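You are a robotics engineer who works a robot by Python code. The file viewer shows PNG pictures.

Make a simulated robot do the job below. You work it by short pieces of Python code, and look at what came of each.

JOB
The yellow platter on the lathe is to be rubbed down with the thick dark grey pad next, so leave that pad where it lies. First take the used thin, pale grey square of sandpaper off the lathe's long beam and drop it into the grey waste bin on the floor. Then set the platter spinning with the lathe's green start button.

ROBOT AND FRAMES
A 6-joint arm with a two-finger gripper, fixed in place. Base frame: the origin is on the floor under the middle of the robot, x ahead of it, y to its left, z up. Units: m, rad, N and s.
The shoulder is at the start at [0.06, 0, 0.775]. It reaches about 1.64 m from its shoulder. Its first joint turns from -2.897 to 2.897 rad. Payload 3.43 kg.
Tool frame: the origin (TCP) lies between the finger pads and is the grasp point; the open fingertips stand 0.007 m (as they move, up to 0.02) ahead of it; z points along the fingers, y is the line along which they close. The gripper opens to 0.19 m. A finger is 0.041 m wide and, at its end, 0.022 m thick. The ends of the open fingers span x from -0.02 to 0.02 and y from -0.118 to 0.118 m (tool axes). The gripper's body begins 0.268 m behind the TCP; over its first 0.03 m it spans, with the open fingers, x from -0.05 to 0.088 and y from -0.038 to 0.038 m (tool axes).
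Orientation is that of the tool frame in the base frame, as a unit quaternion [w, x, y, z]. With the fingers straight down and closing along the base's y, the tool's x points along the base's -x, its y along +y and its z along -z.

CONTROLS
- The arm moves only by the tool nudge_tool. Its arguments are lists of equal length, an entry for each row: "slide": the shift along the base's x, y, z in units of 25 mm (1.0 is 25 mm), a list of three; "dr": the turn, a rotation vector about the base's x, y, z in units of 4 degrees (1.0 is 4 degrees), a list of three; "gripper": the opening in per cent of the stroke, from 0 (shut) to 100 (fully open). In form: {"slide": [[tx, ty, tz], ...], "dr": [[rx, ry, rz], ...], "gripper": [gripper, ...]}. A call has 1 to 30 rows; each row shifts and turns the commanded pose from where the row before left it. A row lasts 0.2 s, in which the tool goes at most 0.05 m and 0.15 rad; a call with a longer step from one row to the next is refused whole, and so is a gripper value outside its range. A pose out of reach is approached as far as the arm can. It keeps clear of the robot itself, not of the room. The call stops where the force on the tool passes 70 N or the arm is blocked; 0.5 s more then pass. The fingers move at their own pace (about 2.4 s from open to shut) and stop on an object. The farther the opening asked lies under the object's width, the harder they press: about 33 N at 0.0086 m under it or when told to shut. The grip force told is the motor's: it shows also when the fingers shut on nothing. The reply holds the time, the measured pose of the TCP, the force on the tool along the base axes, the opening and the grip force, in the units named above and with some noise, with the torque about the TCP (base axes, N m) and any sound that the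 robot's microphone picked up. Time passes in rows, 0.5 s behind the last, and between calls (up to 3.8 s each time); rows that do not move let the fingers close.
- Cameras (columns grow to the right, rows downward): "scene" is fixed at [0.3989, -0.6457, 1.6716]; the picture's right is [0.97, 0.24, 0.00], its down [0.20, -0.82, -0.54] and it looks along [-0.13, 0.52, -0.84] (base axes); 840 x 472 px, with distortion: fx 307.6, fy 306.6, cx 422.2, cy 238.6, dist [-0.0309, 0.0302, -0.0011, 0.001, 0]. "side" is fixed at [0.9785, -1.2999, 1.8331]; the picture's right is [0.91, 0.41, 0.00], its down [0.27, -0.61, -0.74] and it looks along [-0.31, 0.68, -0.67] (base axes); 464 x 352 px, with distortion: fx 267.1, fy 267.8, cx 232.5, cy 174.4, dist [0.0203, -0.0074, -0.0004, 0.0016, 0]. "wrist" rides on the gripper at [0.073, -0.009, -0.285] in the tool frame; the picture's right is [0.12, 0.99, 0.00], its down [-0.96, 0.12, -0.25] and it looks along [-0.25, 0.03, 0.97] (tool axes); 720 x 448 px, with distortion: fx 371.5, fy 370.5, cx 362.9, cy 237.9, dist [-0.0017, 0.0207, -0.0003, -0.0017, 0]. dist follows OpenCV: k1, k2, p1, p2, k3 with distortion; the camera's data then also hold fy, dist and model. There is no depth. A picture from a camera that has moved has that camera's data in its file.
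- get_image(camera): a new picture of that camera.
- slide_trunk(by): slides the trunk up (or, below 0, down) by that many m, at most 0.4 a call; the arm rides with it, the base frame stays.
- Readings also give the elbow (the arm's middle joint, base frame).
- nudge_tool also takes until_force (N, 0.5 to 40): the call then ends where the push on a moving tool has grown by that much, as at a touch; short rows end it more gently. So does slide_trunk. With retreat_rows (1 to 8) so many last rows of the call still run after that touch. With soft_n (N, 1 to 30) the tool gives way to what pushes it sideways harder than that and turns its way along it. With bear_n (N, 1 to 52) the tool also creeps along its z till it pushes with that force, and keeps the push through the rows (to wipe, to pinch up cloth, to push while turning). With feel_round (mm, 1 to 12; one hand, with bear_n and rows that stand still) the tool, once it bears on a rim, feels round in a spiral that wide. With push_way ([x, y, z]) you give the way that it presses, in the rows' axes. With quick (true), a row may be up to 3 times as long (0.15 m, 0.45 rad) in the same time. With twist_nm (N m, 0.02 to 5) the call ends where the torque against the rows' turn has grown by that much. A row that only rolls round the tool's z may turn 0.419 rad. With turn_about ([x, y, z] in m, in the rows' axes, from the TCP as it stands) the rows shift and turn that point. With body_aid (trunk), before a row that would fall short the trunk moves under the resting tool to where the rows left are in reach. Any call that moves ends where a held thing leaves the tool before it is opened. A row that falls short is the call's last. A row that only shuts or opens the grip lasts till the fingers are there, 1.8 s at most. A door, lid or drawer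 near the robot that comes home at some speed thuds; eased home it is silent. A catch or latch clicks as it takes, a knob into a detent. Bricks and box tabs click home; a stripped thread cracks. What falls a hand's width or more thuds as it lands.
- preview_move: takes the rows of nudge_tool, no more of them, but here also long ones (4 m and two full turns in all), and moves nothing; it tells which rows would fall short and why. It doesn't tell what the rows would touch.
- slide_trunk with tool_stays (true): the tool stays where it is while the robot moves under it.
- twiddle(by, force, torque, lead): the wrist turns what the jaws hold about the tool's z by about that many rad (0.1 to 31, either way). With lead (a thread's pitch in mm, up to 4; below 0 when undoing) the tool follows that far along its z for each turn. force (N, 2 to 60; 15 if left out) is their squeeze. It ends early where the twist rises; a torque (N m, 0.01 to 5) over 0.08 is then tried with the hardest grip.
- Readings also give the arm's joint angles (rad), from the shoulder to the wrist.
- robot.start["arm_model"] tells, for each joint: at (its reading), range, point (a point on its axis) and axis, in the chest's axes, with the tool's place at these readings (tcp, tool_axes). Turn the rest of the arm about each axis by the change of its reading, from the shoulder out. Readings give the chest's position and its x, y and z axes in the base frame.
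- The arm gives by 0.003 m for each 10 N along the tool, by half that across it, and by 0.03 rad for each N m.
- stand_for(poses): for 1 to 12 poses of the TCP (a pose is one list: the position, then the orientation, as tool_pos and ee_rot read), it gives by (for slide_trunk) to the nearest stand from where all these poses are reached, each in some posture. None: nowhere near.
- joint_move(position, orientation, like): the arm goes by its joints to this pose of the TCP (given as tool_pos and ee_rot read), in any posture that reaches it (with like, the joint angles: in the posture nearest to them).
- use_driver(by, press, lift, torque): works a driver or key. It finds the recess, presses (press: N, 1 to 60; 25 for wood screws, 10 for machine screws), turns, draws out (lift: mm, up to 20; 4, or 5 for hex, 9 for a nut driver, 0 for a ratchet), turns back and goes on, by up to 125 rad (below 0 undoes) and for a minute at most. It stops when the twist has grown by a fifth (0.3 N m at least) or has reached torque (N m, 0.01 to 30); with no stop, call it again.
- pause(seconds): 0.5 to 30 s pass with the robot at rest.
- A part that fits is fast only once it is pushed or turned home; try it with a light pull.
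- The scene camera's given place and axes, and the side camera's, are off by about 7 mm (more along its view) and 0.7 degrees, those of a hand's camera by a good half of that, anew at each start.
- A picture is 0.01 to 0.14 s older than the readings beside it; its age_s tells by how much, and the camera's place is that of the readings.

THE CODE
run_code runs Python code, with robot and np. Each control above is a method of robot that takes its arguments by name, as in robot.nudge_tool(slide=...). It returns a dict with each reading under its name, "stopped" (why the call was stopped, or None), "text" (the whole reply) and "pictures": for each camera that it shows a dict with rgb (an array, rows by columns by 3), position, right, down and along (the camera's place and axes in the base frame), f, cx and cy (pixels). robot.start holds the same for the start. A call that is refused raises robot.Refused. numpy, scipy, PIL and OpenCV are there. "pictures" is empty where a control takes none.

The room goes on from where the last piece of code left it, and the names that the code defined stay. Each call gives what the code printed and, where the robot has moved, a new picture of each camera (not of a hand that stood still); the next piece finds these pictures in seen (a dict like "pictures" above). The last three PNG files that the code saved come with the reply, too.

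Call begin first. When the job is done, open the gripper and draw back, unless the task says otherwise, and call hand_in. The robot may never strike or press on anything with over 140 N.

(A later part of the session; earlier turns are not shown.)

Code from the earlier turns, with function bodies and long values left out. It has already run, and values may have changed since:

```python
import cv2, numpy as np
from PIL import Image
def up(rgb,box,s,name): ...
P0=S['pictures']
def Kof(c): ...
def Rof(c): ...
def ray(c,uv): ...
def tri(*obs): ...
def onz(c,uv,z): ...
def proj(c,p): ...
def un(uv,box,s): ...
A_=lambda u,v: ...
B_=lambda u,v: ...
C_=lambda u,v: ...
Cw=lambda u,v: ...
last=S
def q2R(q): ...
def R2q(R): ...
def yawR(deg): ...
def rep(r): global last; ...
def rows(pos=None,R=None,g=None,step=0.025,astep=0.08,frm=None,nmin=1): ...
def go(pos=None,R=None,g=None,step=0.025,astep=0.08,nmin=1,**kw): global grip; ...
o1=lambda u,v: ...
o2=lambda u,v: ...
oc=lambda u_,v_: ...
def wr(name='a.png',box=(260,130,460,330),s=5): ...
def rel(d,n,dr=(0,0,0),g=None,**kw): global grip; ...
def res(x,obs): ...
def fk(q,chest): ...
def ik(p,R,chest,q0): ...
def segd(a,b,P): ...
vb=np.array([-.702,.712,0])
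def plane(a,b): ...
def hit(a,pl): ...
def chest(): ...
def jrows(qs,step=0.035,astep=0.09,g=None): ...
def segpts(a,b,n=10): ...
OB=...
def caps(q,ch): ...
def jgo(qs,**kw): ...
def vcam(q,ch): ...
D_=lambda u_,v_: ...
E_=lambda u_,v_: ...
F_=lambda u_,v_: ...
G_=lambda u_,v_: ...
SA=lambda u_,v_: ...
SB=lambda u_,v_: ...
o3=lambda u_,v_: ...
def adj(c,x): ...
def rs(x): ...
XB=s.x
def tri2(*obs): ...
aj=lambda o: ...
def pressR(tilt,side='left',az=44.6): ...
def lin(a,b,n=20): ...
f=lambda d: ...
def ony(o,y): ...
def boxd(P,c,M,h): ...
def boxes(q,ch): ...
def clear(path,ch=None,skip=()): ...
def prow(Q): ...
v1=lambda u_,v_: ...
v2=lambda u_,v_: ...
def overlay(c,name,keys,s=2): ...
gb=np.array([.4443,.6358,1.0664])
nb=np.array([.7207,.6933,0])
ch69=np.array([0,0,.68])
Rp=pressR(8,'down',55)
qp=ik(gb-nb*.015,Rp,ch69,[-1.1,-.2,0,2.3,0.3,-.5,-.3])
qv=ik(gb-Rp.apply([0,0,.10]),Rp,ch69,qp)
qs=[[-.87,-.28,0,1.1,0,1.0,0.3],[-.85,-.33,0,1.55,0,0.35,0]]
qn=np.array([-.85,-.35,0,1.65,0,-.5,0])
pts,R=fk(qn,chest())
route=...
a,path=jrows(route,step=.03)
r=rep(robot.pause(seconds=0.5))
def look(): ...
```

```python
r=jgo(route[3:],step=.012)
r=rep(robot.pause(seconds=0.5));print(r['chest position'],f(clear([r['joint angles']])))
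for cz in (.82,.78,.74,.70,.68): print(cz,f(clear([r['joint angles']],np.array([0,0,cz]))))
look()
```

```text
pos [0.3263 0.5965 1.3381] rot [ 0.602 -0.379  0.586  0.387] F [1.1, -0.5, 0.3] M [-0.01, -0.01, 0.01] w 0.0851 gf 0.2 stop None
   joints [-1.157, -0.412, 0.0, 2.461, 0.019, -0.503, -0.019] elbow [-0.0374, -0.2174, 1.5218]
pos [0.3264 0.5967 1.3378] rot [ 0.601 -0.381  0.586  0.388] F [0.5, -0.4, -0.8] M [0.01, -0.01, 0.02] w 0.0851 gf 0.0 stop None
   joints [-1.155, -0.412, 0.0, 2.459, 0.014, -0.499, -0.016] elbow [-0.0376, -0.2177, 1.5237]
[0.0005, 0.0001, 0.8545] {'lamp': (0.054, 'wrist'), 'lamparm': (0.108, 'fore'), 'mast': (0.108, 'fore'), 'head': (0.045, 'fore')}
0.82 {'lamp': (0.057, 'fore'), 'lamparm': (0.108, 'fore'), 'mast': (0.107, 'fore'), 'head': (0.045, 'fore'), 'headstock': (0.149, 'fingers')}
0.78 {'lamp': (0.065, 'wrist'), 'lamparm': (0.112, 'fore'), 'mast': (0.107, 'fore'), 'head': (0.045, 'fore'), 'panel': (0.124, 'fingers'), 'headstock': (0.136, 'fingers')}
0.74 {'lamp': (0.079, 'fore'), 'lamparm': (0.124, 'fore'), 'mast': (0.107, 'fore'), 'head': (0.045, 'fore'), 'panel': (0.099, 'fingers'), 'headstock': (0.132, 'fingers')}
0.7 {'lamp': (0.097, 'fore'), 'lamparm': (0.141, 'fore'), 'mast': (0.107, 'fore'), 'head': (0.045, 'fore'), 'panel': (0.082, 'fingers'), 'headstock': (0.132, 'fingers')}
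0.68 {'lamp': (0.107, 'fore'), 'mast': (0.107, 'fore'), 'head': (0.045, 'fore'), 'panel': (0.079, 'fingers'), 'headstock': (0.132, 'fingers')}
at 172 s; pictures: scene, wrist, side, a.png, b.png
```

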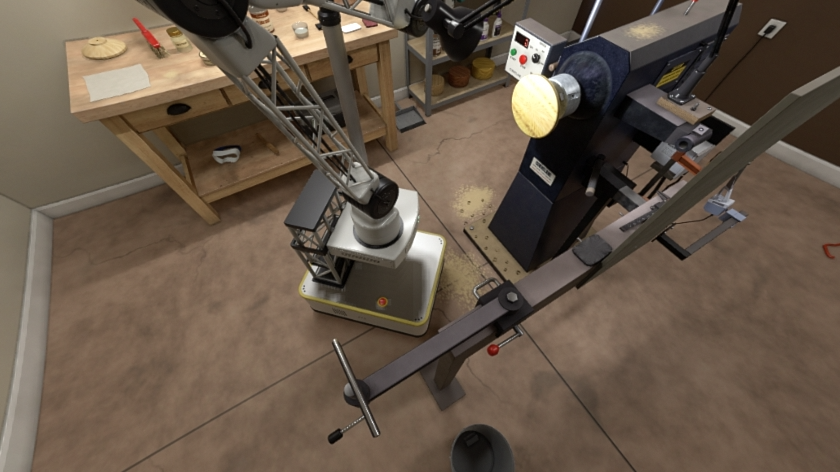

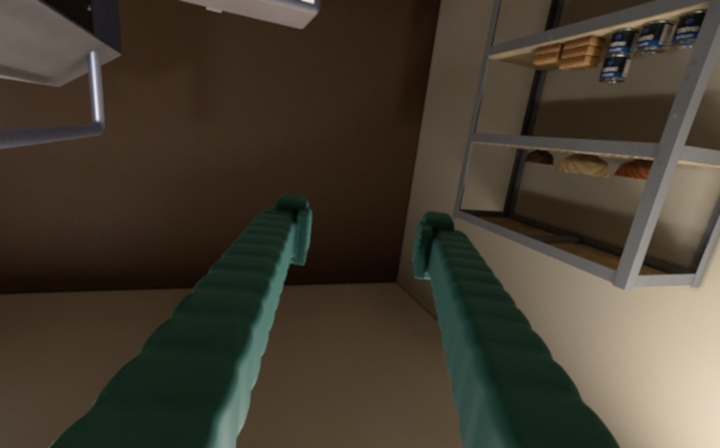

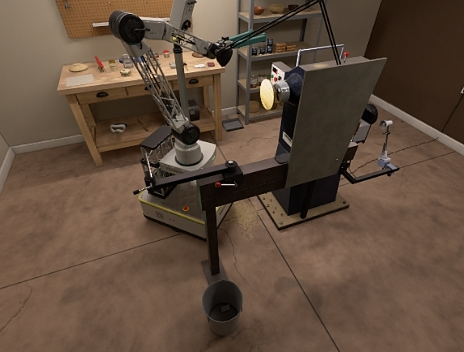

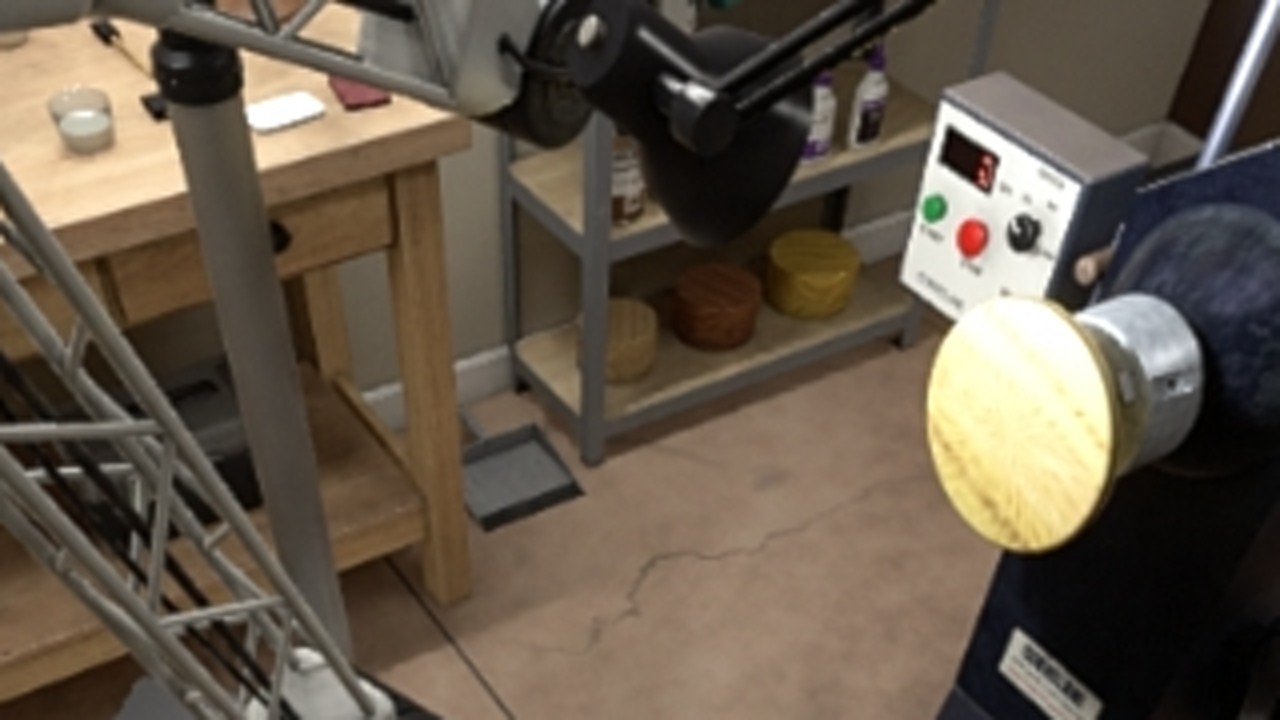

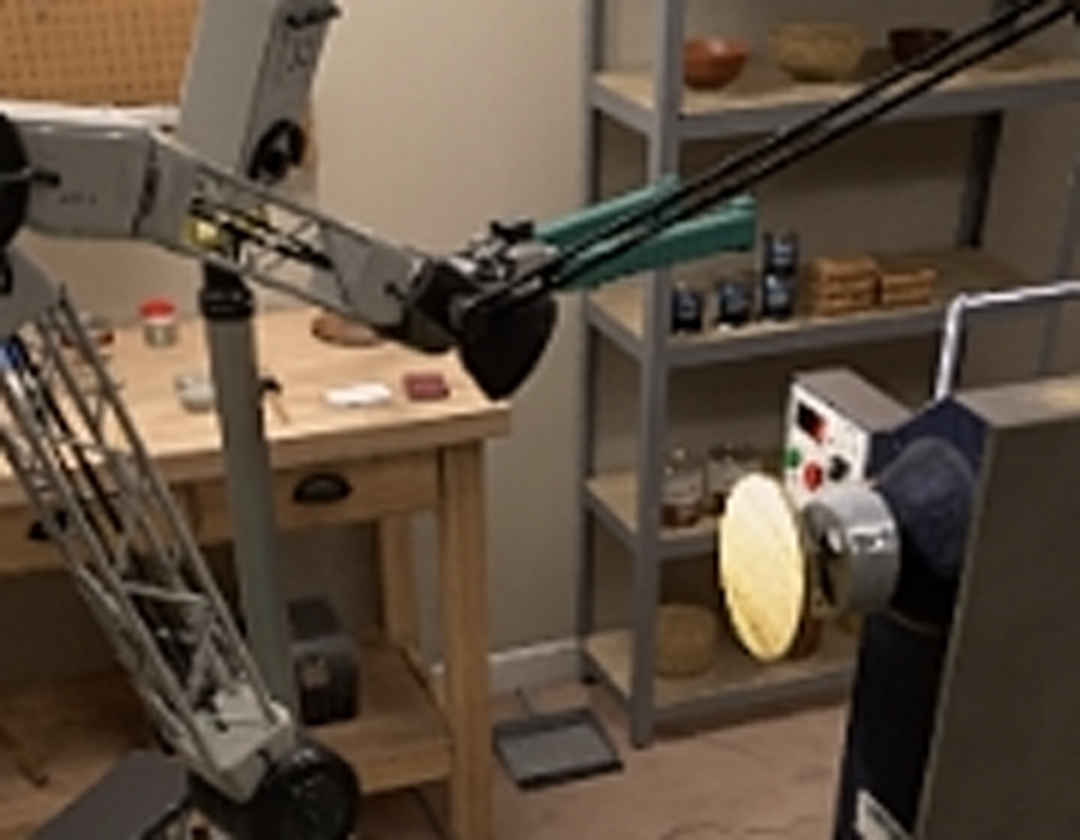

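```python
r=rep(robot.slide_trunk(by=-0.174));print(r['chest position'])
r=rep(robot.pause(seconds=0.5))
B1=robot.get_image(camera='wrist')['pictures']['wrist'];up(B1['rgb'],(120,0,480,260),3.5,'a.png')
qv=ik(gb-Rp.apply([0,0,.10]),Rp,chest(),qv)
a,path=jrows([qv],step=.012);print(qv,f(clear(path)),robot.preview_move(**a)['text'])
r=jgo([qv],step=.012)
r=rep(robot.pause(seconds=0.7));print(r['chest position'])
B2=robot.get_image(camera='wrist')['pictures']['wrist'];up(B2['rgb'],(200,110,480,330),4.5,'b.png')
```

```text
pos [0.3267 0.596  1.1654] rot [ 0.601 -0.381  0.586  0.388] F [0.7, -0.2, 0.2] M [0.0, 0.02, 0.02] w 0.0851 gf 0.2 stop None
   joints [-1.152, -0.412, 0.0, 2.461, 0.003, -0.501, -0.007] elbow [-0.0369, -0.2234, 1.3503]
[0.0002, 0.0003, 0.6805]
pos [0.3267 0.596  1.165 ] rot [ 0.601 -0.381  0.586  0.388] F [-0.4, -0.6, -0.2] M [0.01, 0.0, -0.03] w 0.0851 gf 0.0 stop None
   joints [-1.152, -0.412, 0.0, 2.461, 0.003, -0.501, -0.007] elbow [-0.0369, -0.2234, 1.3503]
[-1.1728 -0.4009 -0.      2.4902  0.5276 -0.4281 -0.4575] {'lamp': (0.108, 'fore'), 'platter': (0.141, 'fingers'), 'mast': (0.105, 'fore'), 'head': (0.046, 'fore'), 'panel': (0.069, 'fingers'), 'headstock': (0.059, 'fingers')} every row is in reach
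pos [0.3869 0.5538 1.0793] rot [ 0.581 -0.35   0.669  0.305] F [-0.1, -0.1, 0.5] M [-0.05, 0.01, 0.0] w 0.0851 gf 0.0 stop None
   joints [-1.164, -0.401, 0.0, 2.492, 0.499, -0.421, -0.433] elbow [-0.0309, -0.2117, 1.3508]
pos [0.387  0.5537 1.0793] rot [ 0.579 -0.351  0.67   0.304] F [0.3, 0.1, -0.1] M [0.01, 0.02, -0.02] w 0.0851 gf 0.1 stop None
   joints [-1.164, -0.401, 0.0, 2.491, 0.503, -0.421, -0.436] elbow [-0.0309, -0.2117, 1.3508]
[0.0002, 0.0003, 0.6805]
at 179 s; pictures: scene, wrist, side, a.png, b.png
```

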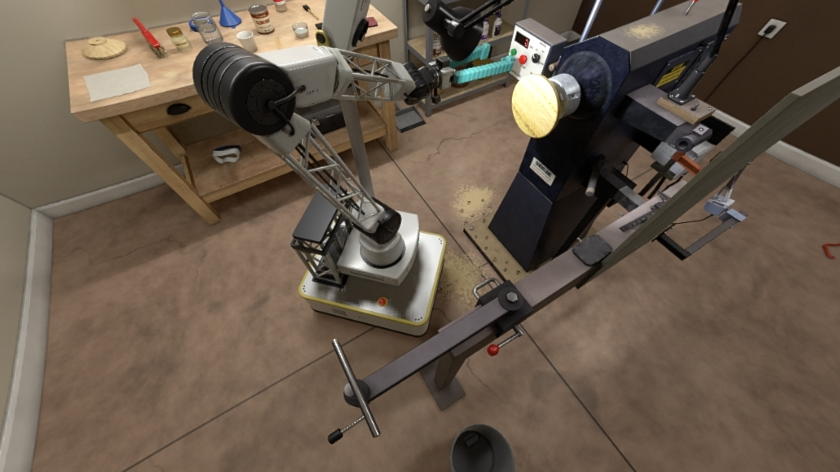

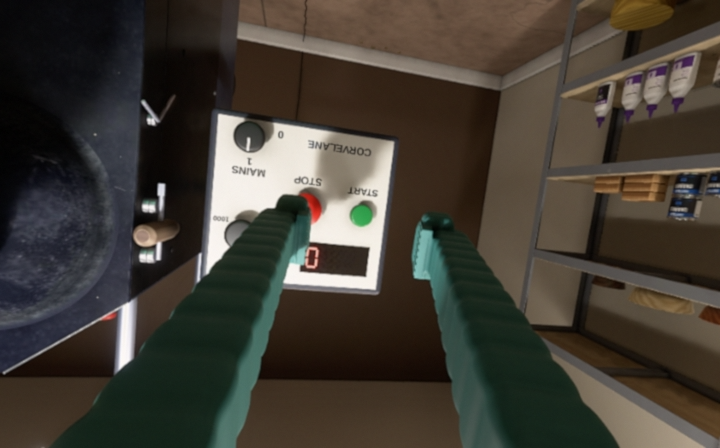

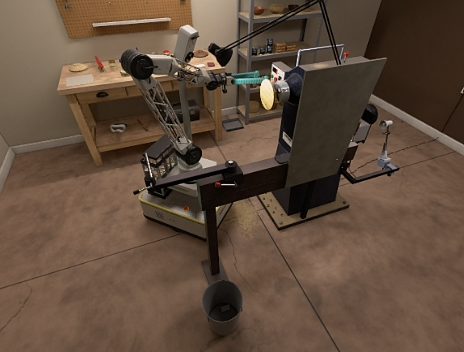

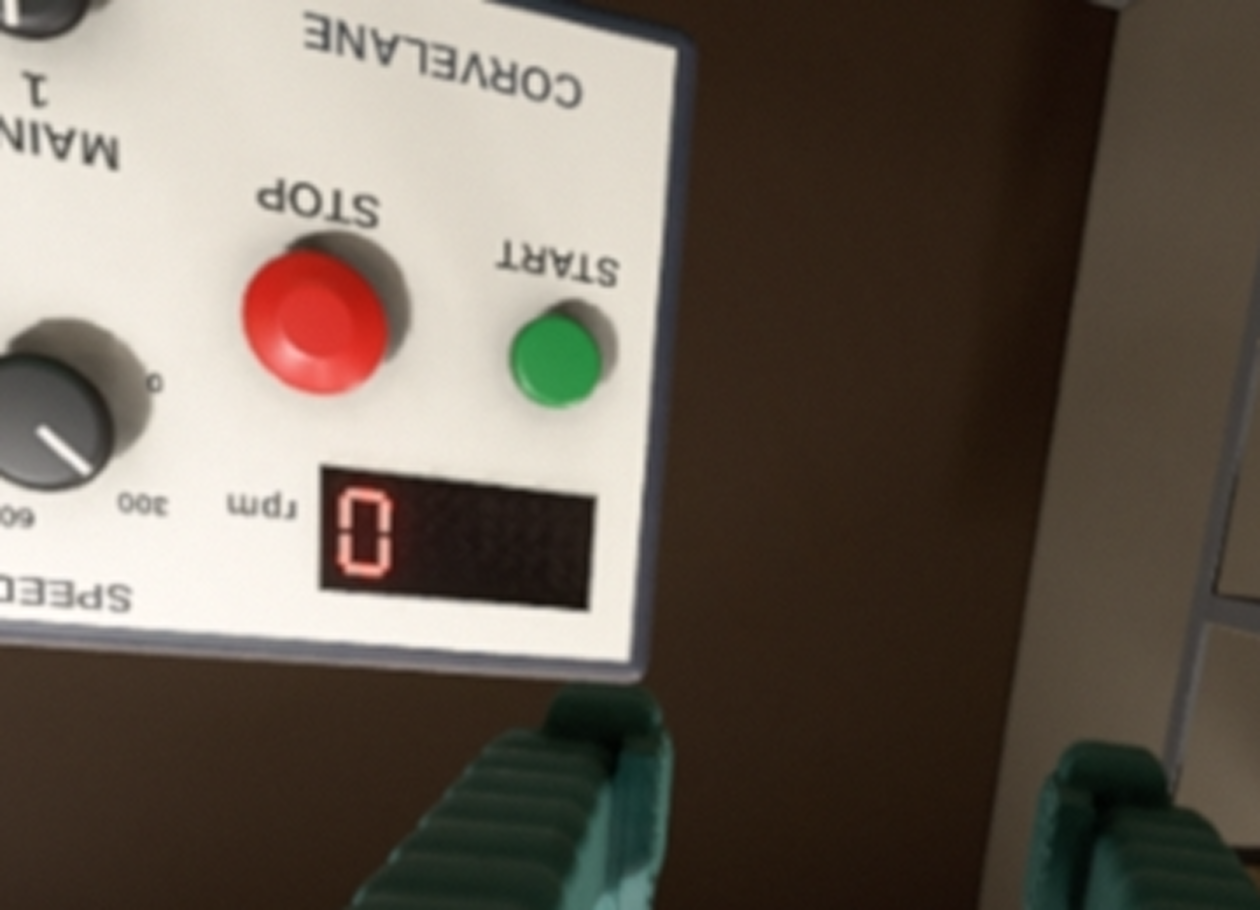

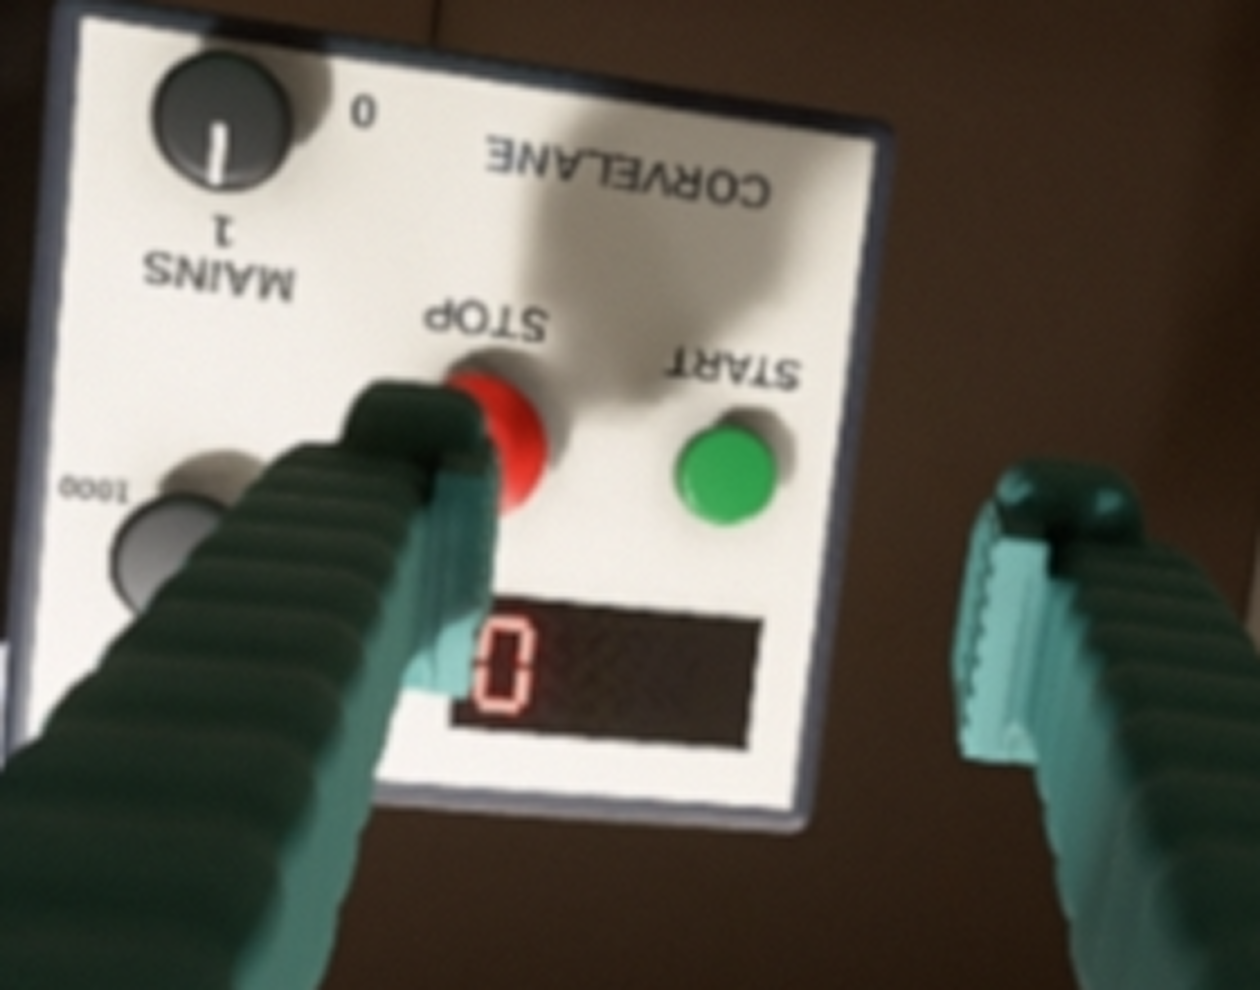

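```python
b1_=lambda u_,v_:(B1,un((u_,v_),(120,0),3.5));b2_=lambda u_,v_:(B2,un((u_,v_),(200,110),4.5))
g1=tri(b1_(555,359),b2_(726,473));g2=tri2(b1_(555,359),b2_(726,473),v1(798,44),v2(799,353),SB(455,208));print(g1,g2)
print('display corner',tri2(b1_(597,497),b2_(763,619)),tri2(b1_(589,611),b2_(748,750)),'panel corner',tri2(b1_(678,48),b2_(877,140)),tri2(b1_(631,662),b2_(793,809)))
print('red',tri2(b1_(314,322),v1(790,104),v2(761,384),SB(490,238)))
G=g2[0];print('G.n',G@nb)
r=rel([0,0,0],6,g=0)
zt=Rp.apply([0,0,1]);yt=Rp.apply([0,1,0]);print(yt)
tgt=G+yt*0.003-zt*.02-nb*.03
print(tgt,f(clear([ik(tgt,Rp,chest(),last['joint angles'])])))
r=go(tgt,Rp,step=.008)
r=rep(robot.pause(seconds=0.7))
B3=robot.get_image(camera='wrist')['pictures']['wrist'];up(B3['rgb'],(260,140,460,310),6,'a.png')
print((proj(adj(B3,XB),G)[0]-(260,140))*6)
Pn=robot.get_image(camera='scene')['pictures']['scene'];up(Pn['rgb'],(460,10,580,110),8,'b.png')
```

```text
(array([0.4471, 0.6388, 1.0669]), [0.0005, 0.0005]) (array([0.4441, 0.6354, 1.0659]), [0.0008, 0.0003, 0.0026, 0.004, 0.0018])
display corner (array([0.4425, 0.6574, 1.1015]), [0.0003, 0.0003]) (array([0.441 , 0.6555, 1.1342]), [0.0002, 0.0002]) panel corner (array([0.4308, 0.6633, 0.9832]), [0.0003, 0.0003]) (array([0.4327, 0.667 , 1.1489]), [0.0003, 0.0003])
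red (array([0.4818, 0.5898, 1.0662]), [0.0005, 0.0031, 0.0055, 0.0027])
G.n 0.7606287500344415
pos [0.3869 0.5538 1.0791] rot [ 0.579 -0.351  0.67   0.304] F [-0.1, -0.1, -0.2] M [-0.01, -0.03, 0.05] w 0.0 gf 30.9 stop None
   joints [-1.164, -0.401, 0.0, 2.491, 0.503, -0.421, -0.436] elbow [-0.0309, -0.2117, 1.3508]
[-0.8192  0.5736 -0.    ]
[0.4087 0.6001 1.0686] {'lamp': (0.1, 'fore'), 'lamparm': (0.138, 'fore'), 'platter': (0.149, 'fingers'), 'mast': (0.106, 'fore'), 'head': (0.038, 'fore'), 'panel': (0.023, 'fingers'), 'headstock': (0.064, 'fingers')}
pos [0.41   0.6006 1.0696] rot [ 0.584 -0.346  0.668  0.304] F [-0.2, -0.2, 0.3] M [0.01, 0.01, -0.05] w 0.0 gf 30.6 stop None
   joints [-1.171, -0.302, 0.0, 2.463, 0.459, -0.499, -0.379] elbow [-0.0046, -0.1501, 1.3705]
pos [0.41   0.6007 1.0696] rot [ 0.585 -0.345  0.668  0.304] F [-1.1, 0.2, -0.3] M [0.0, -0.03, 0.0] w 0.0 gf 31.4 stop None
   joints [-1.171, -0.3, 0.0, 2.463, 0.457, -0.499, -0.379] elbow [-0.0046, -0.1501, 1.3705]
[548.0147 525.8318]
at 184 s; pictures: scene, wrist, side, a.png, b.png
```

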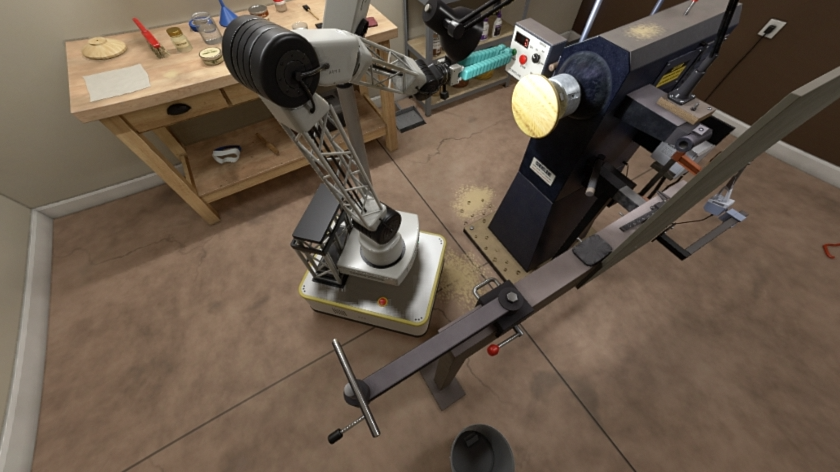

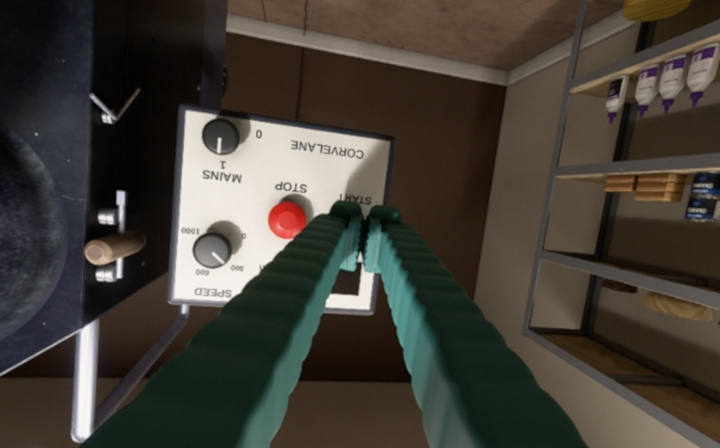

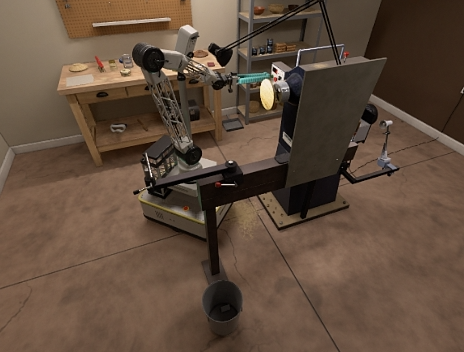

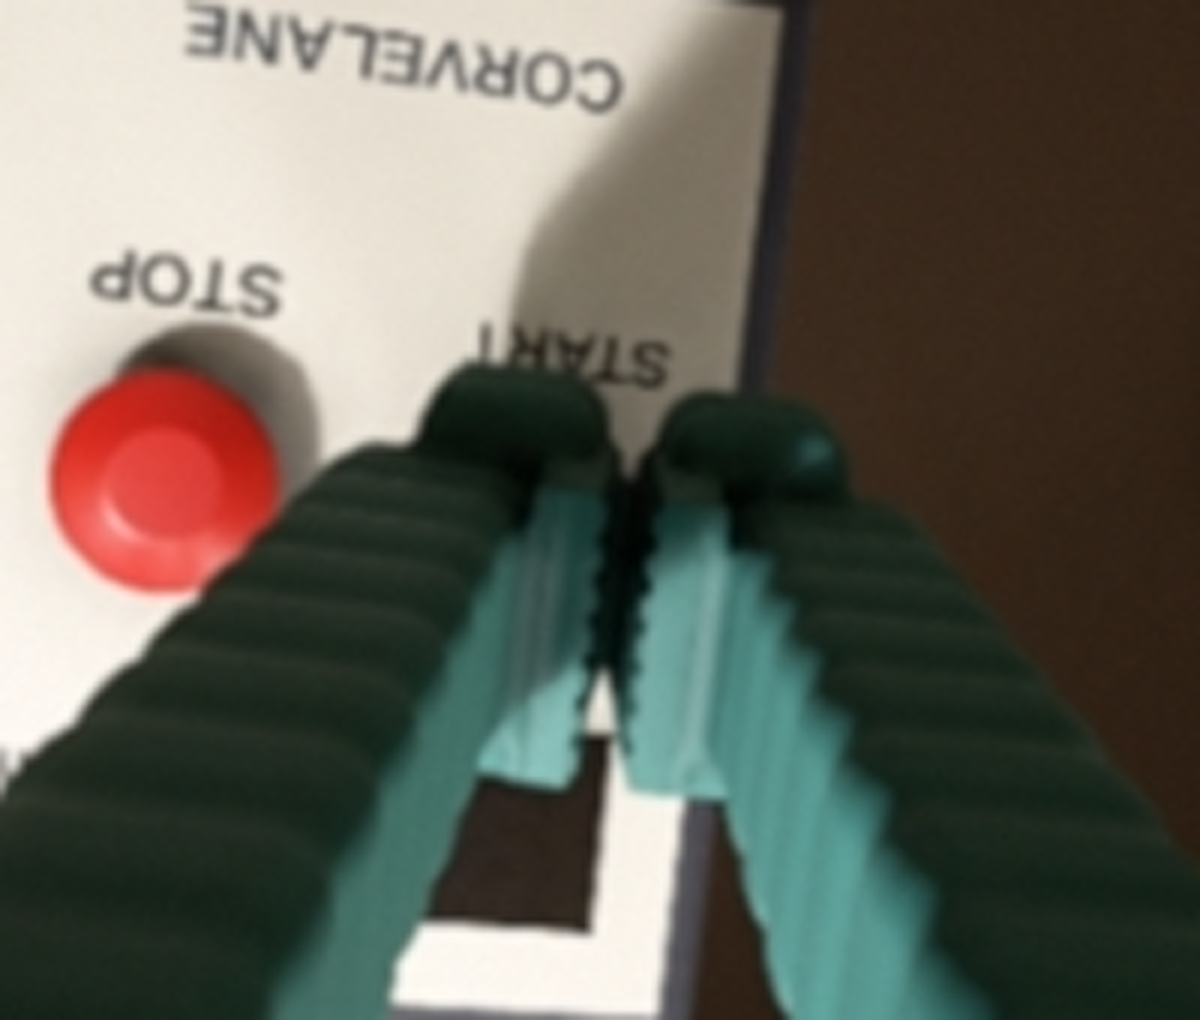

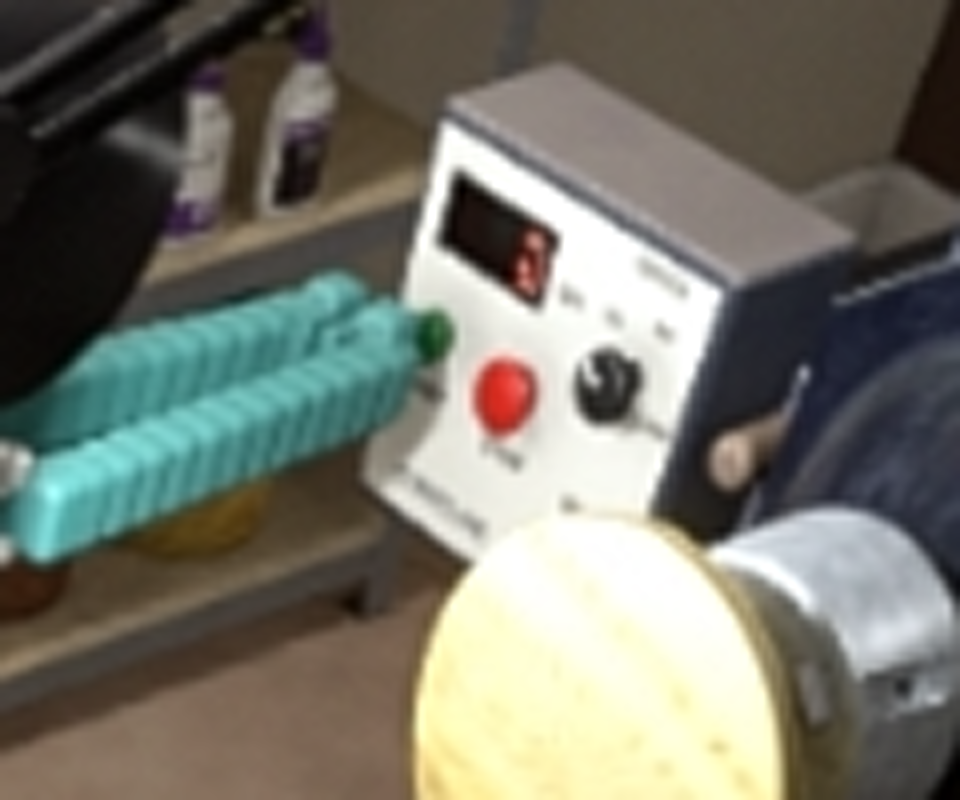

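```python
r=rel(nb*0.04,26,until_force=8)
print(r['text']);print('tip depth vs button face',(np.array(r['tool_pos'])+zt*.02-G)@nb)
Pn=robot.get_image(camera='scene')['pictures']['scene'];up(Pn['rgb'],(460,10,600,150),7,'a.png')
r=rel(-nb*0.02-zt*.03,6);print(r['text'])
r=rep(robot.pause(seconds=1.5));print(r['text'])
Pn=robot.get_image(camera='scene')['pictures']['scene'];up(Pn['rgb'],(460,10,600,150),7,'b.png')
```

```text
pos [0.4307 0.6219 1.0715] rot [ 0.585 -0.345  0.668  0.303] F [-3.8, -2.0, 0.0] M [0.02, -0.04, -0.04] w 0.0 gf 31.0 stop stopped in row 23: the force on the tool changed by as much as was asked; the commanded pose now lies on the row's line, as far along as the tool got
   joints [-1.134, -0.255, 0.0, 2.431, 0.379, -0.503, -0.311] elbow [0.002, -0.1197, 1.3765]
['heard: click']
clock: 189.6
tool_pos: [0.4307, 0.6219, 1.0715]
ee_rot: [0.585, -0.345, 0.668, 0.303]
ft_force: [-3.8, -2.0, 0.0]
moment: [0.02, -0.04, -0.04]
width: 0.0
gripper_force: 31.0
joint angles: [-1.134, -0.255, 0.0, 2.431, 0.379, -0.503, -0.311]
elbow: [0.002, -0.1197, 1.3765]
joints allow a turn about the tool's z of: [3.316, -2.618]
trunk travel left (down, up): [-0.056, 0.184]
chest position: [0.0001, 0.0003, 0.6805]
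chest axes: [[1.0, 0.0, 0.0001], [0.0, 1.0, 0.0001], [-0.0001, -0.0001, 1.0]]
heard: click
stopped in row 23: the force on the tool changed by as much as was asked; the commanded pose now lies on the row's line, as far along as the tool got
tip depth vs button face 0.0003749051236755271
pos [0.4005 0.5855 1.0747] rot [ 0.585 -0.345  0.668  0.304] F [-0.2, -0.4, 0.2] M [0.01, 0.02, 0.0] w 0.0 gf 31.3 stop None
   joints [-1.178, -0.335, 0.0, 2.473, 0.492, -0.482, -0.412] elbow [-0.0129, -0.1761, 1.3654]
clock: 191.9
tool_pos: [0.4005, 0.5855, 1.0747]
ee_rot: [0.585, -0.345, 0.668, 0.304]
ft_force: [-0.2, -0.4, 0.2]
moment: [0.01, 0.02, 0.0]
width: 0.0
gripper_force: 31.3
joint angles: [-1.178, -0.335, 0.0, 2.473, 0.492, -0.482, -0.412]
elbow: [-0.0129, -0.1761, 1.3654]
joints allow a turn about the tool's z of: [3.491, -2.618]
trunk travel left (down, up): [-0.056, 0.184]
chest position: [0.0002, 0.0003, 0.6805]
chest axes: [[1.0, 0.0, 0.0], [0.0, 1.0, -0.0001], [0.0, 0.0001, 1.0]]
pos [0.4005 0.5853 1.0746] rot [ 0.585 -0.345  0.668  0.303] F [-0.4, 0.8, -0.1] M [-0.01, -0.02, 0.0] w 0.0 gf 30.5 stop None
   joints [-1.176, -0.335, 0.0, 2.473, 0.49, -0.48, -0.41] elbow [-0.0129, -0.1761, 1.3654]
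clock: 193.5
tool_pos: [0.4005, 0.5853, 1.0746]
ee_rot: [0.585, -0.345, 0.668, 0.303]
ft_force: [-0.4, 0.8, -0.1]
mean force: [0.29, -0.12, 0.05]
moment: [-0.01, -0.02, 0.0]
width: 0.0
gripper_force: 30.5
joint angles: [-1.176, -0.335, 0.0, 2.473, 0.49, -0.48, -0.41]
elbow: [-0.0129, -0.1761, 1.3654]
trunk travel left (down, up): [-0.056, 0.184]
chest position: [0.0002, 0.0003, 0.6805]
chest axes: [[1.0, 0.0, 0.0], [0.0, 1.0, 0.0], [0.0, 0.0, 1.0]]
at 194 s; pictures: scene, wrist, side, a.png, b.png
```

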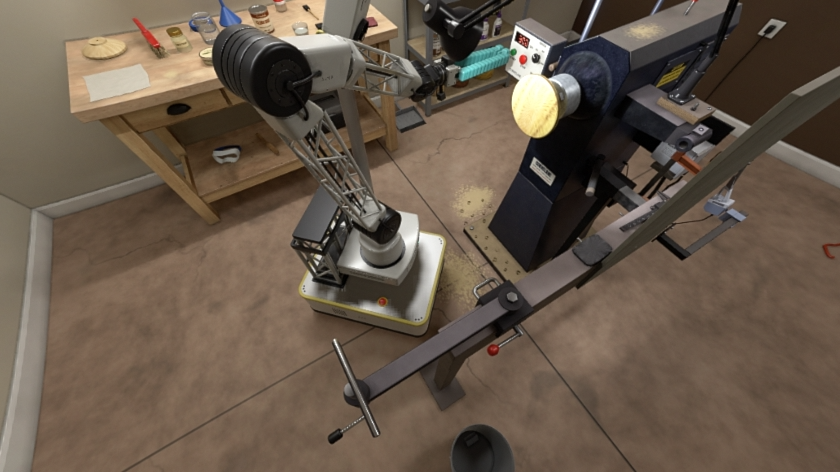

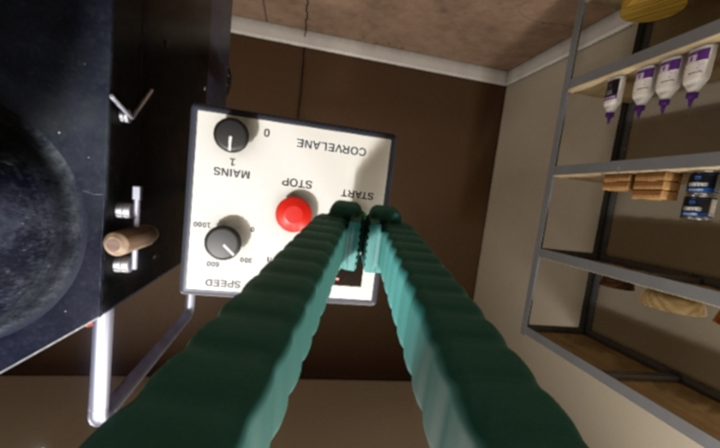

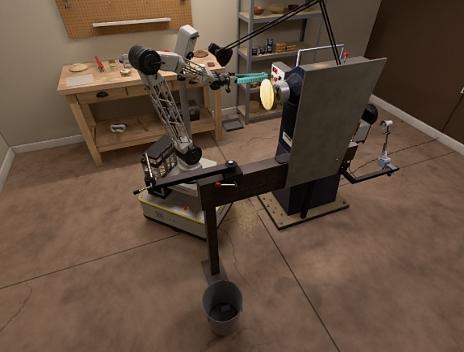

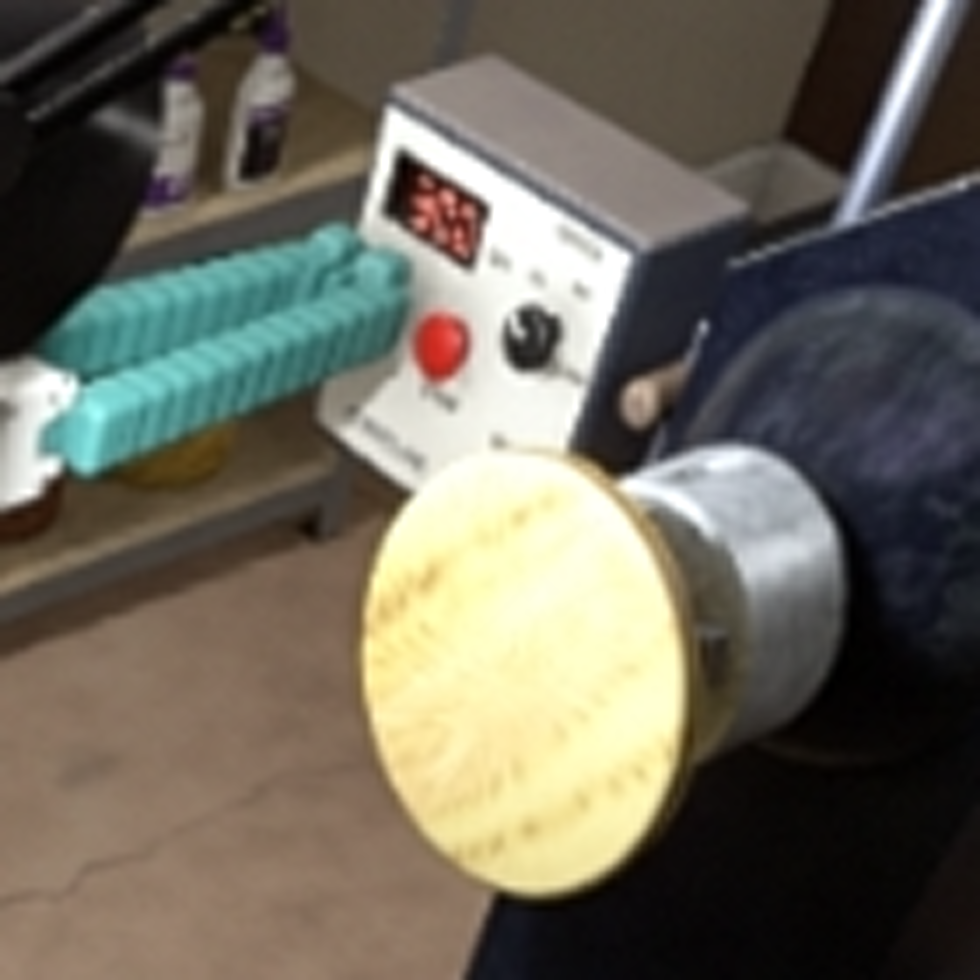

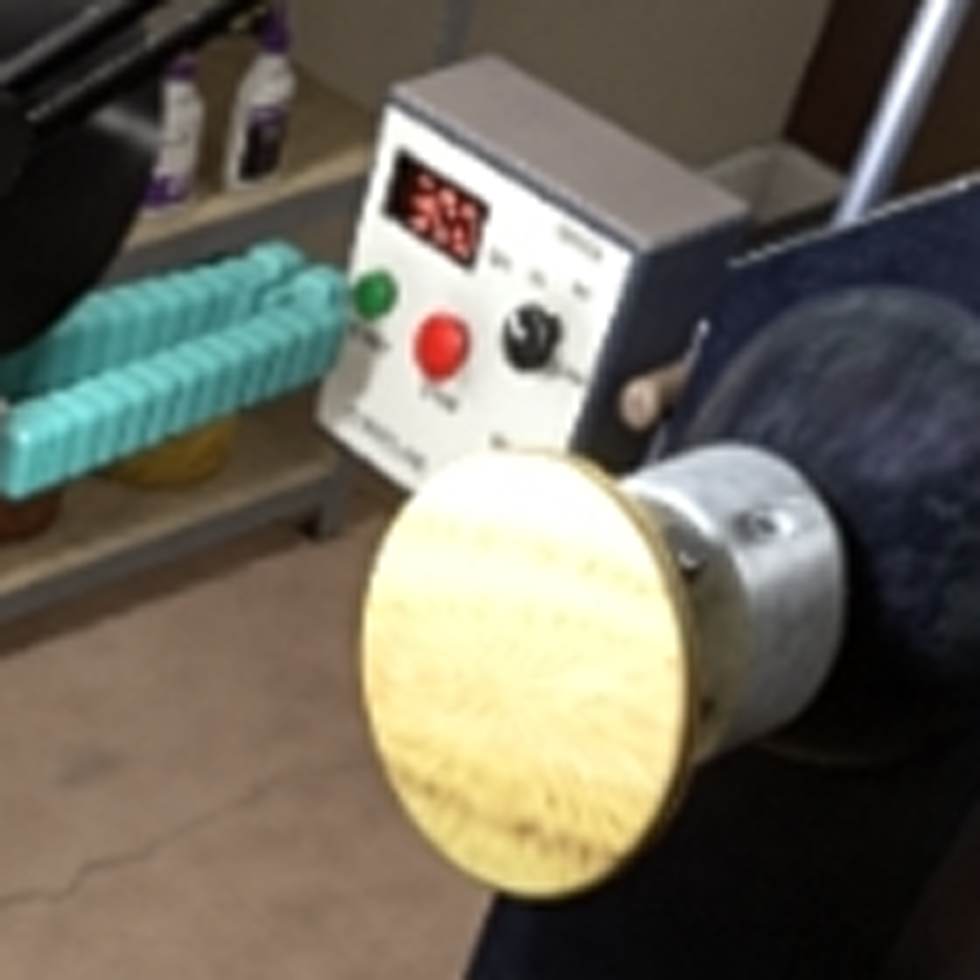

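```python
qr=[[-1.19,-.43,0,2.47,.3,-.45,-.28],[-1.24,-.58,0,2.48,-.15,-.45,.15]]
a,path=jrows(qr,step=.015);print(f(clear(path)),f(clear(path[-1:])),fk(qr[-1],chest())[0][-1])
t=robot.preview_move(**a)['text'];print(t)
if 'every row' in t and min(x[0] for x in clear(path).values())>.025:
    r=jgo(qr,step=.015)
    r=rel([0,0,0],13,g=100)
    r=rep(robot.pause(seconds=3))
    ims=[]
    for i in range(3):
        Pn=robot.get_image(camera='scene')['pictures']['scene'];ims.append(Pn['rgb'][10:150,490:600]);robot.pause(seconds=0.53)
    up(np.hstack(ims),(0,0,330,140),4,'a.png')
    Pw=robot.get_image(camera='wrist')['pictures']['wrist'];Image.fromarray(cv2.resize(Pw['rgb'][::-1,::-1].copy(),None,fx=2,fy=2)).save('b.png')
    Pd=robot.get_image(camera='side')['pictures']['side']
    up(np.hstack([P0['scene']['rgb'][200:472,420:680],Pn['rgb'][200:472,420:680]]),(0,0,520,272),2.7,'c.png')
```

```text
{'lamp': (0.108, 'fore'), 'lamparm': (0.147, 'fore'), 'mast': (0.089, 'wrist'), 'head': (0.04, 'fore'), 'panel': (0.045, 'fingers'), 'headstock': (0.068, 'fingers')} {'lamp': (0.121, 'hand'), 'mast': (0.089, 'wrist'), 'head': (0.045, 'fore')} [0.2178 0.542  1.2261]
every row is in reach
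pos [0.2168 0.542  1.2277] rot [ 0.593 -0.401  0.53   0.454] F [-0.5, 0.0, -0.2] M [-0.01, 0.0, -0.02] w 0.0 gf 31.5 stop None
   joints [-1.257, -0.581, 0.0, 2.478, -0.105, -0.445, 0.106] elbow [-0.0471, -0.3322, 1.2988]
pos [0.2172 0.5425 1.2273] rot [ 0.593 -0.402  0.53   0.455] F [-0.5, 0.1, 0.3] M [0.0, -0.04, 0.02] w 0.1897 gf 0.1 stop None
   joints [-1.253, -0.579, 0.0, 2.48, -0.113, -0.449, 0.113] elbow [-0.0486, -0.331, 1.3018]
pos [0.2172 0.5425 1.2273] rot [ 0.593 -0.402  0.53   0.455] F [0.2, 0.0, -0.3] M [-0.06, 0.05, 0.0] w 0.1897 gf 0.0 stop None
   joints [-1.253, -0.579, 0.0, 2.48, -0.113, -0.449, 0.113] elbow [-0.0486, -0.331, 1.3018]
at 213 s; pictures: scene, wrist, side, a.png, b.png, c.png
```

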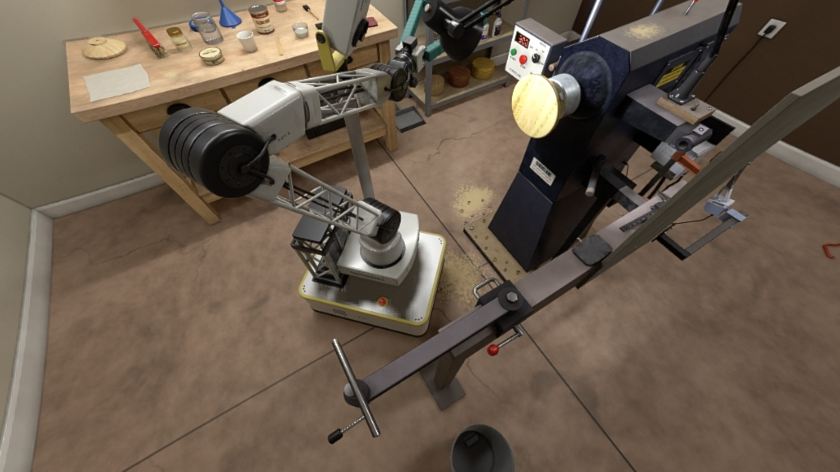

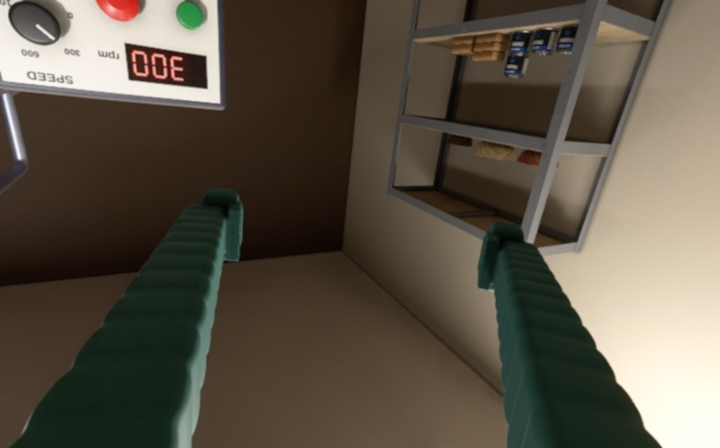

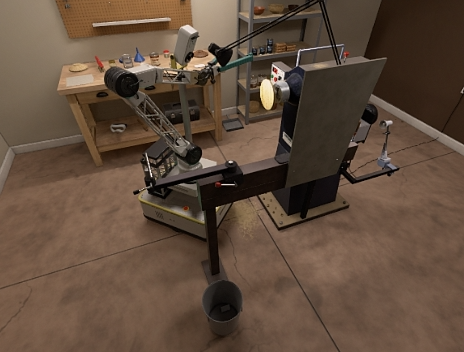

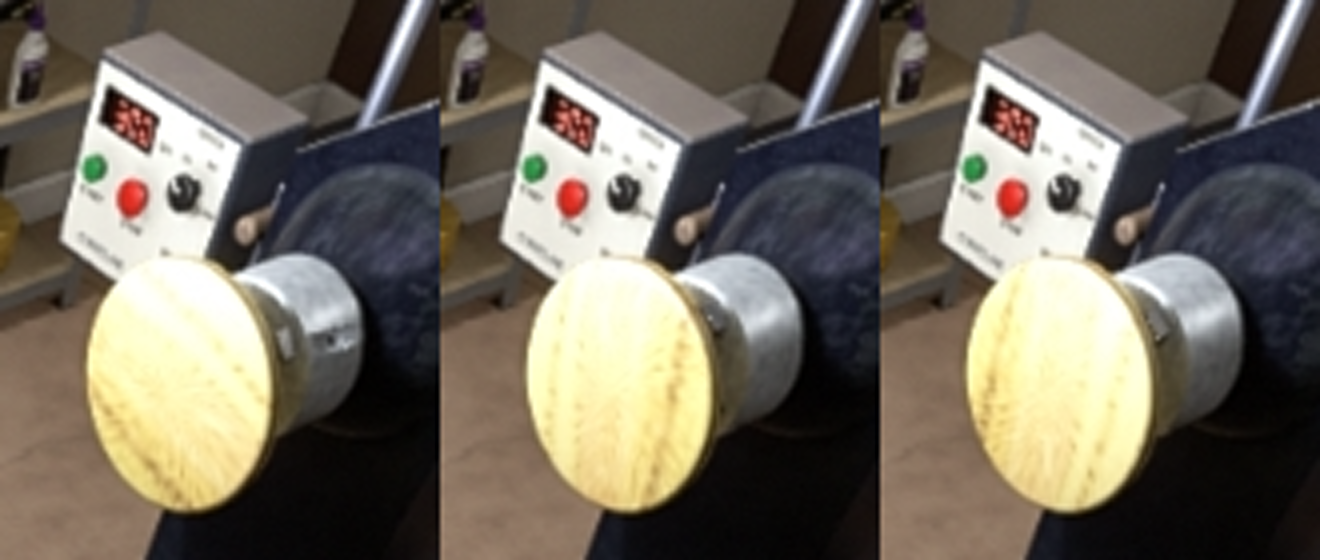

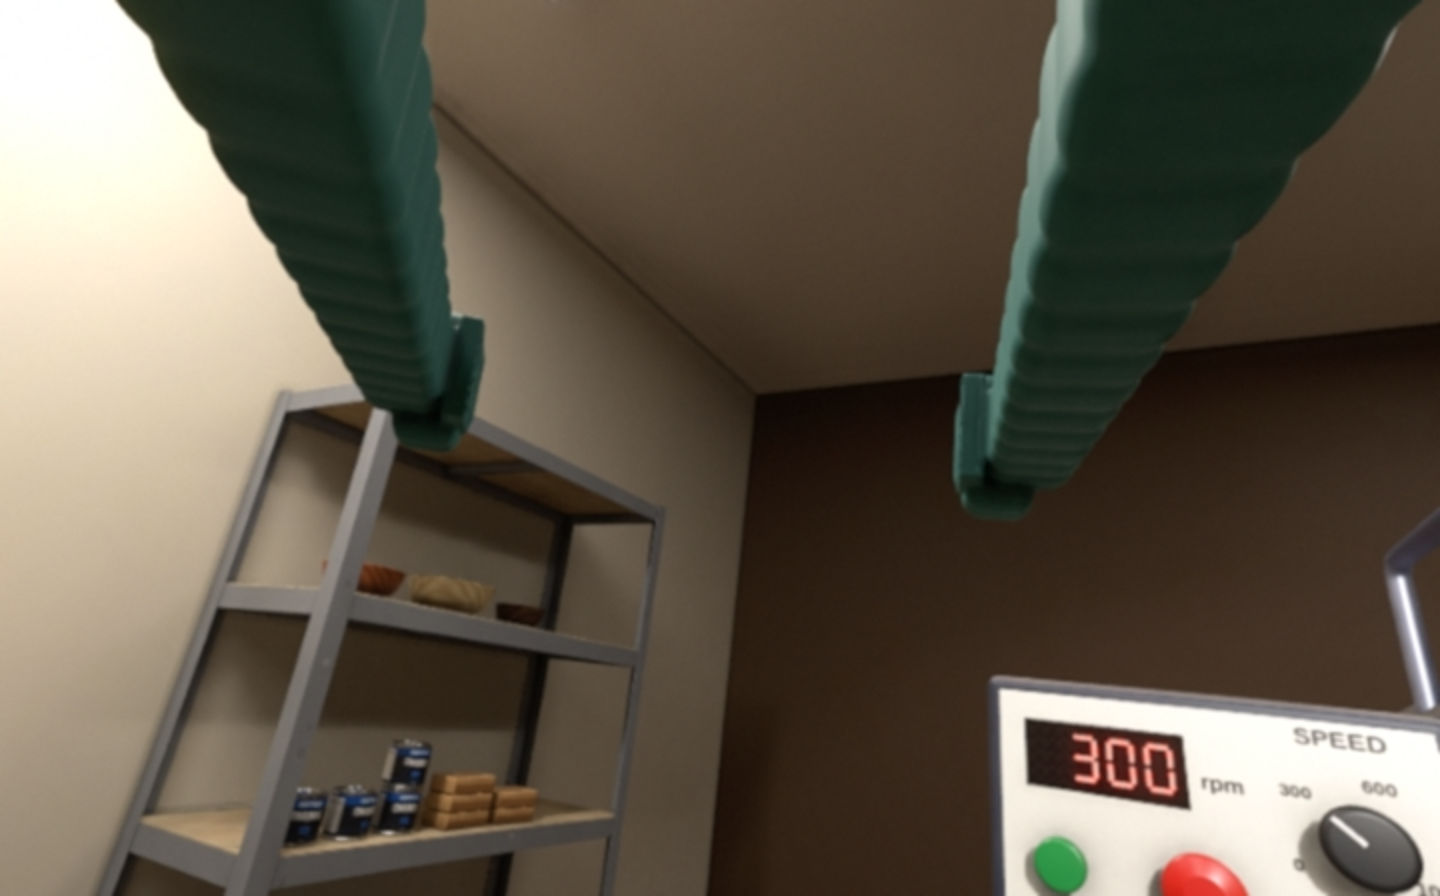

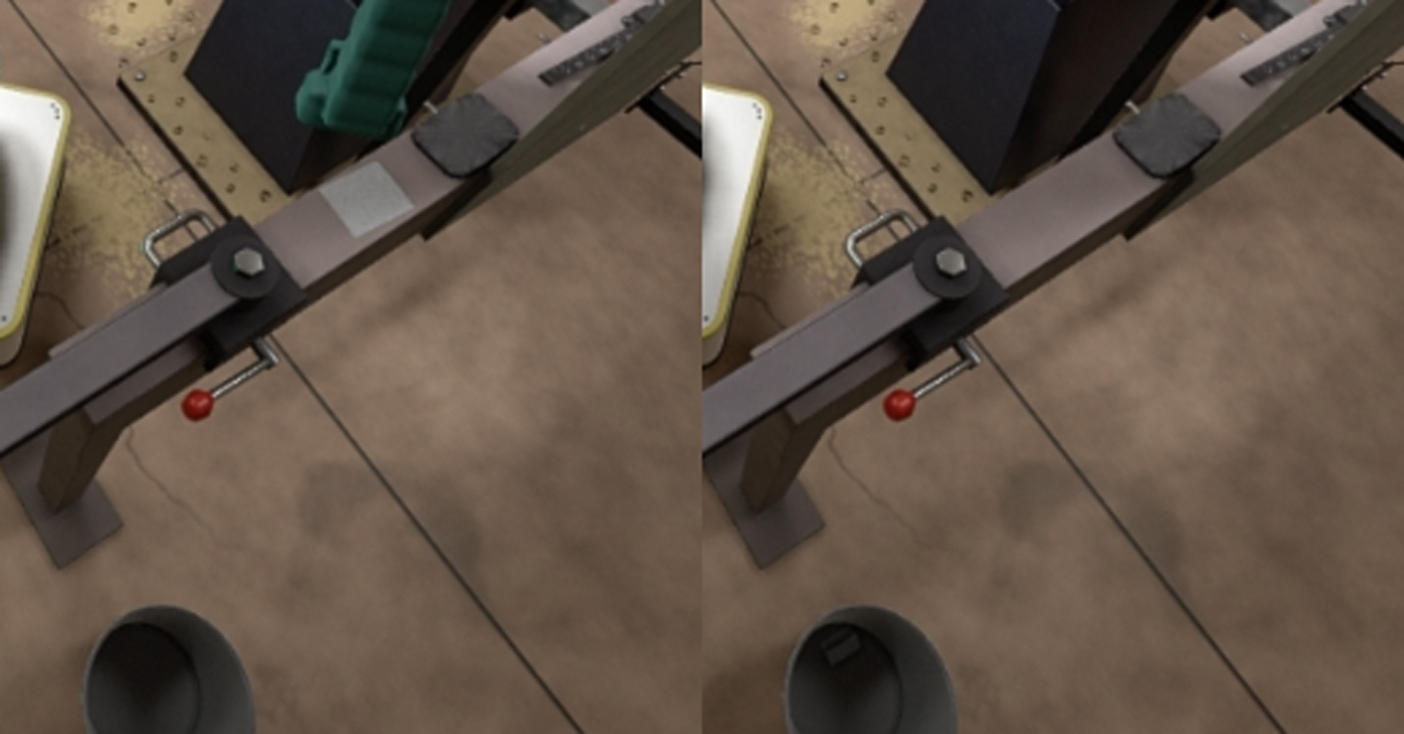

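Request:
hand_in()

```text
Handed in.
```

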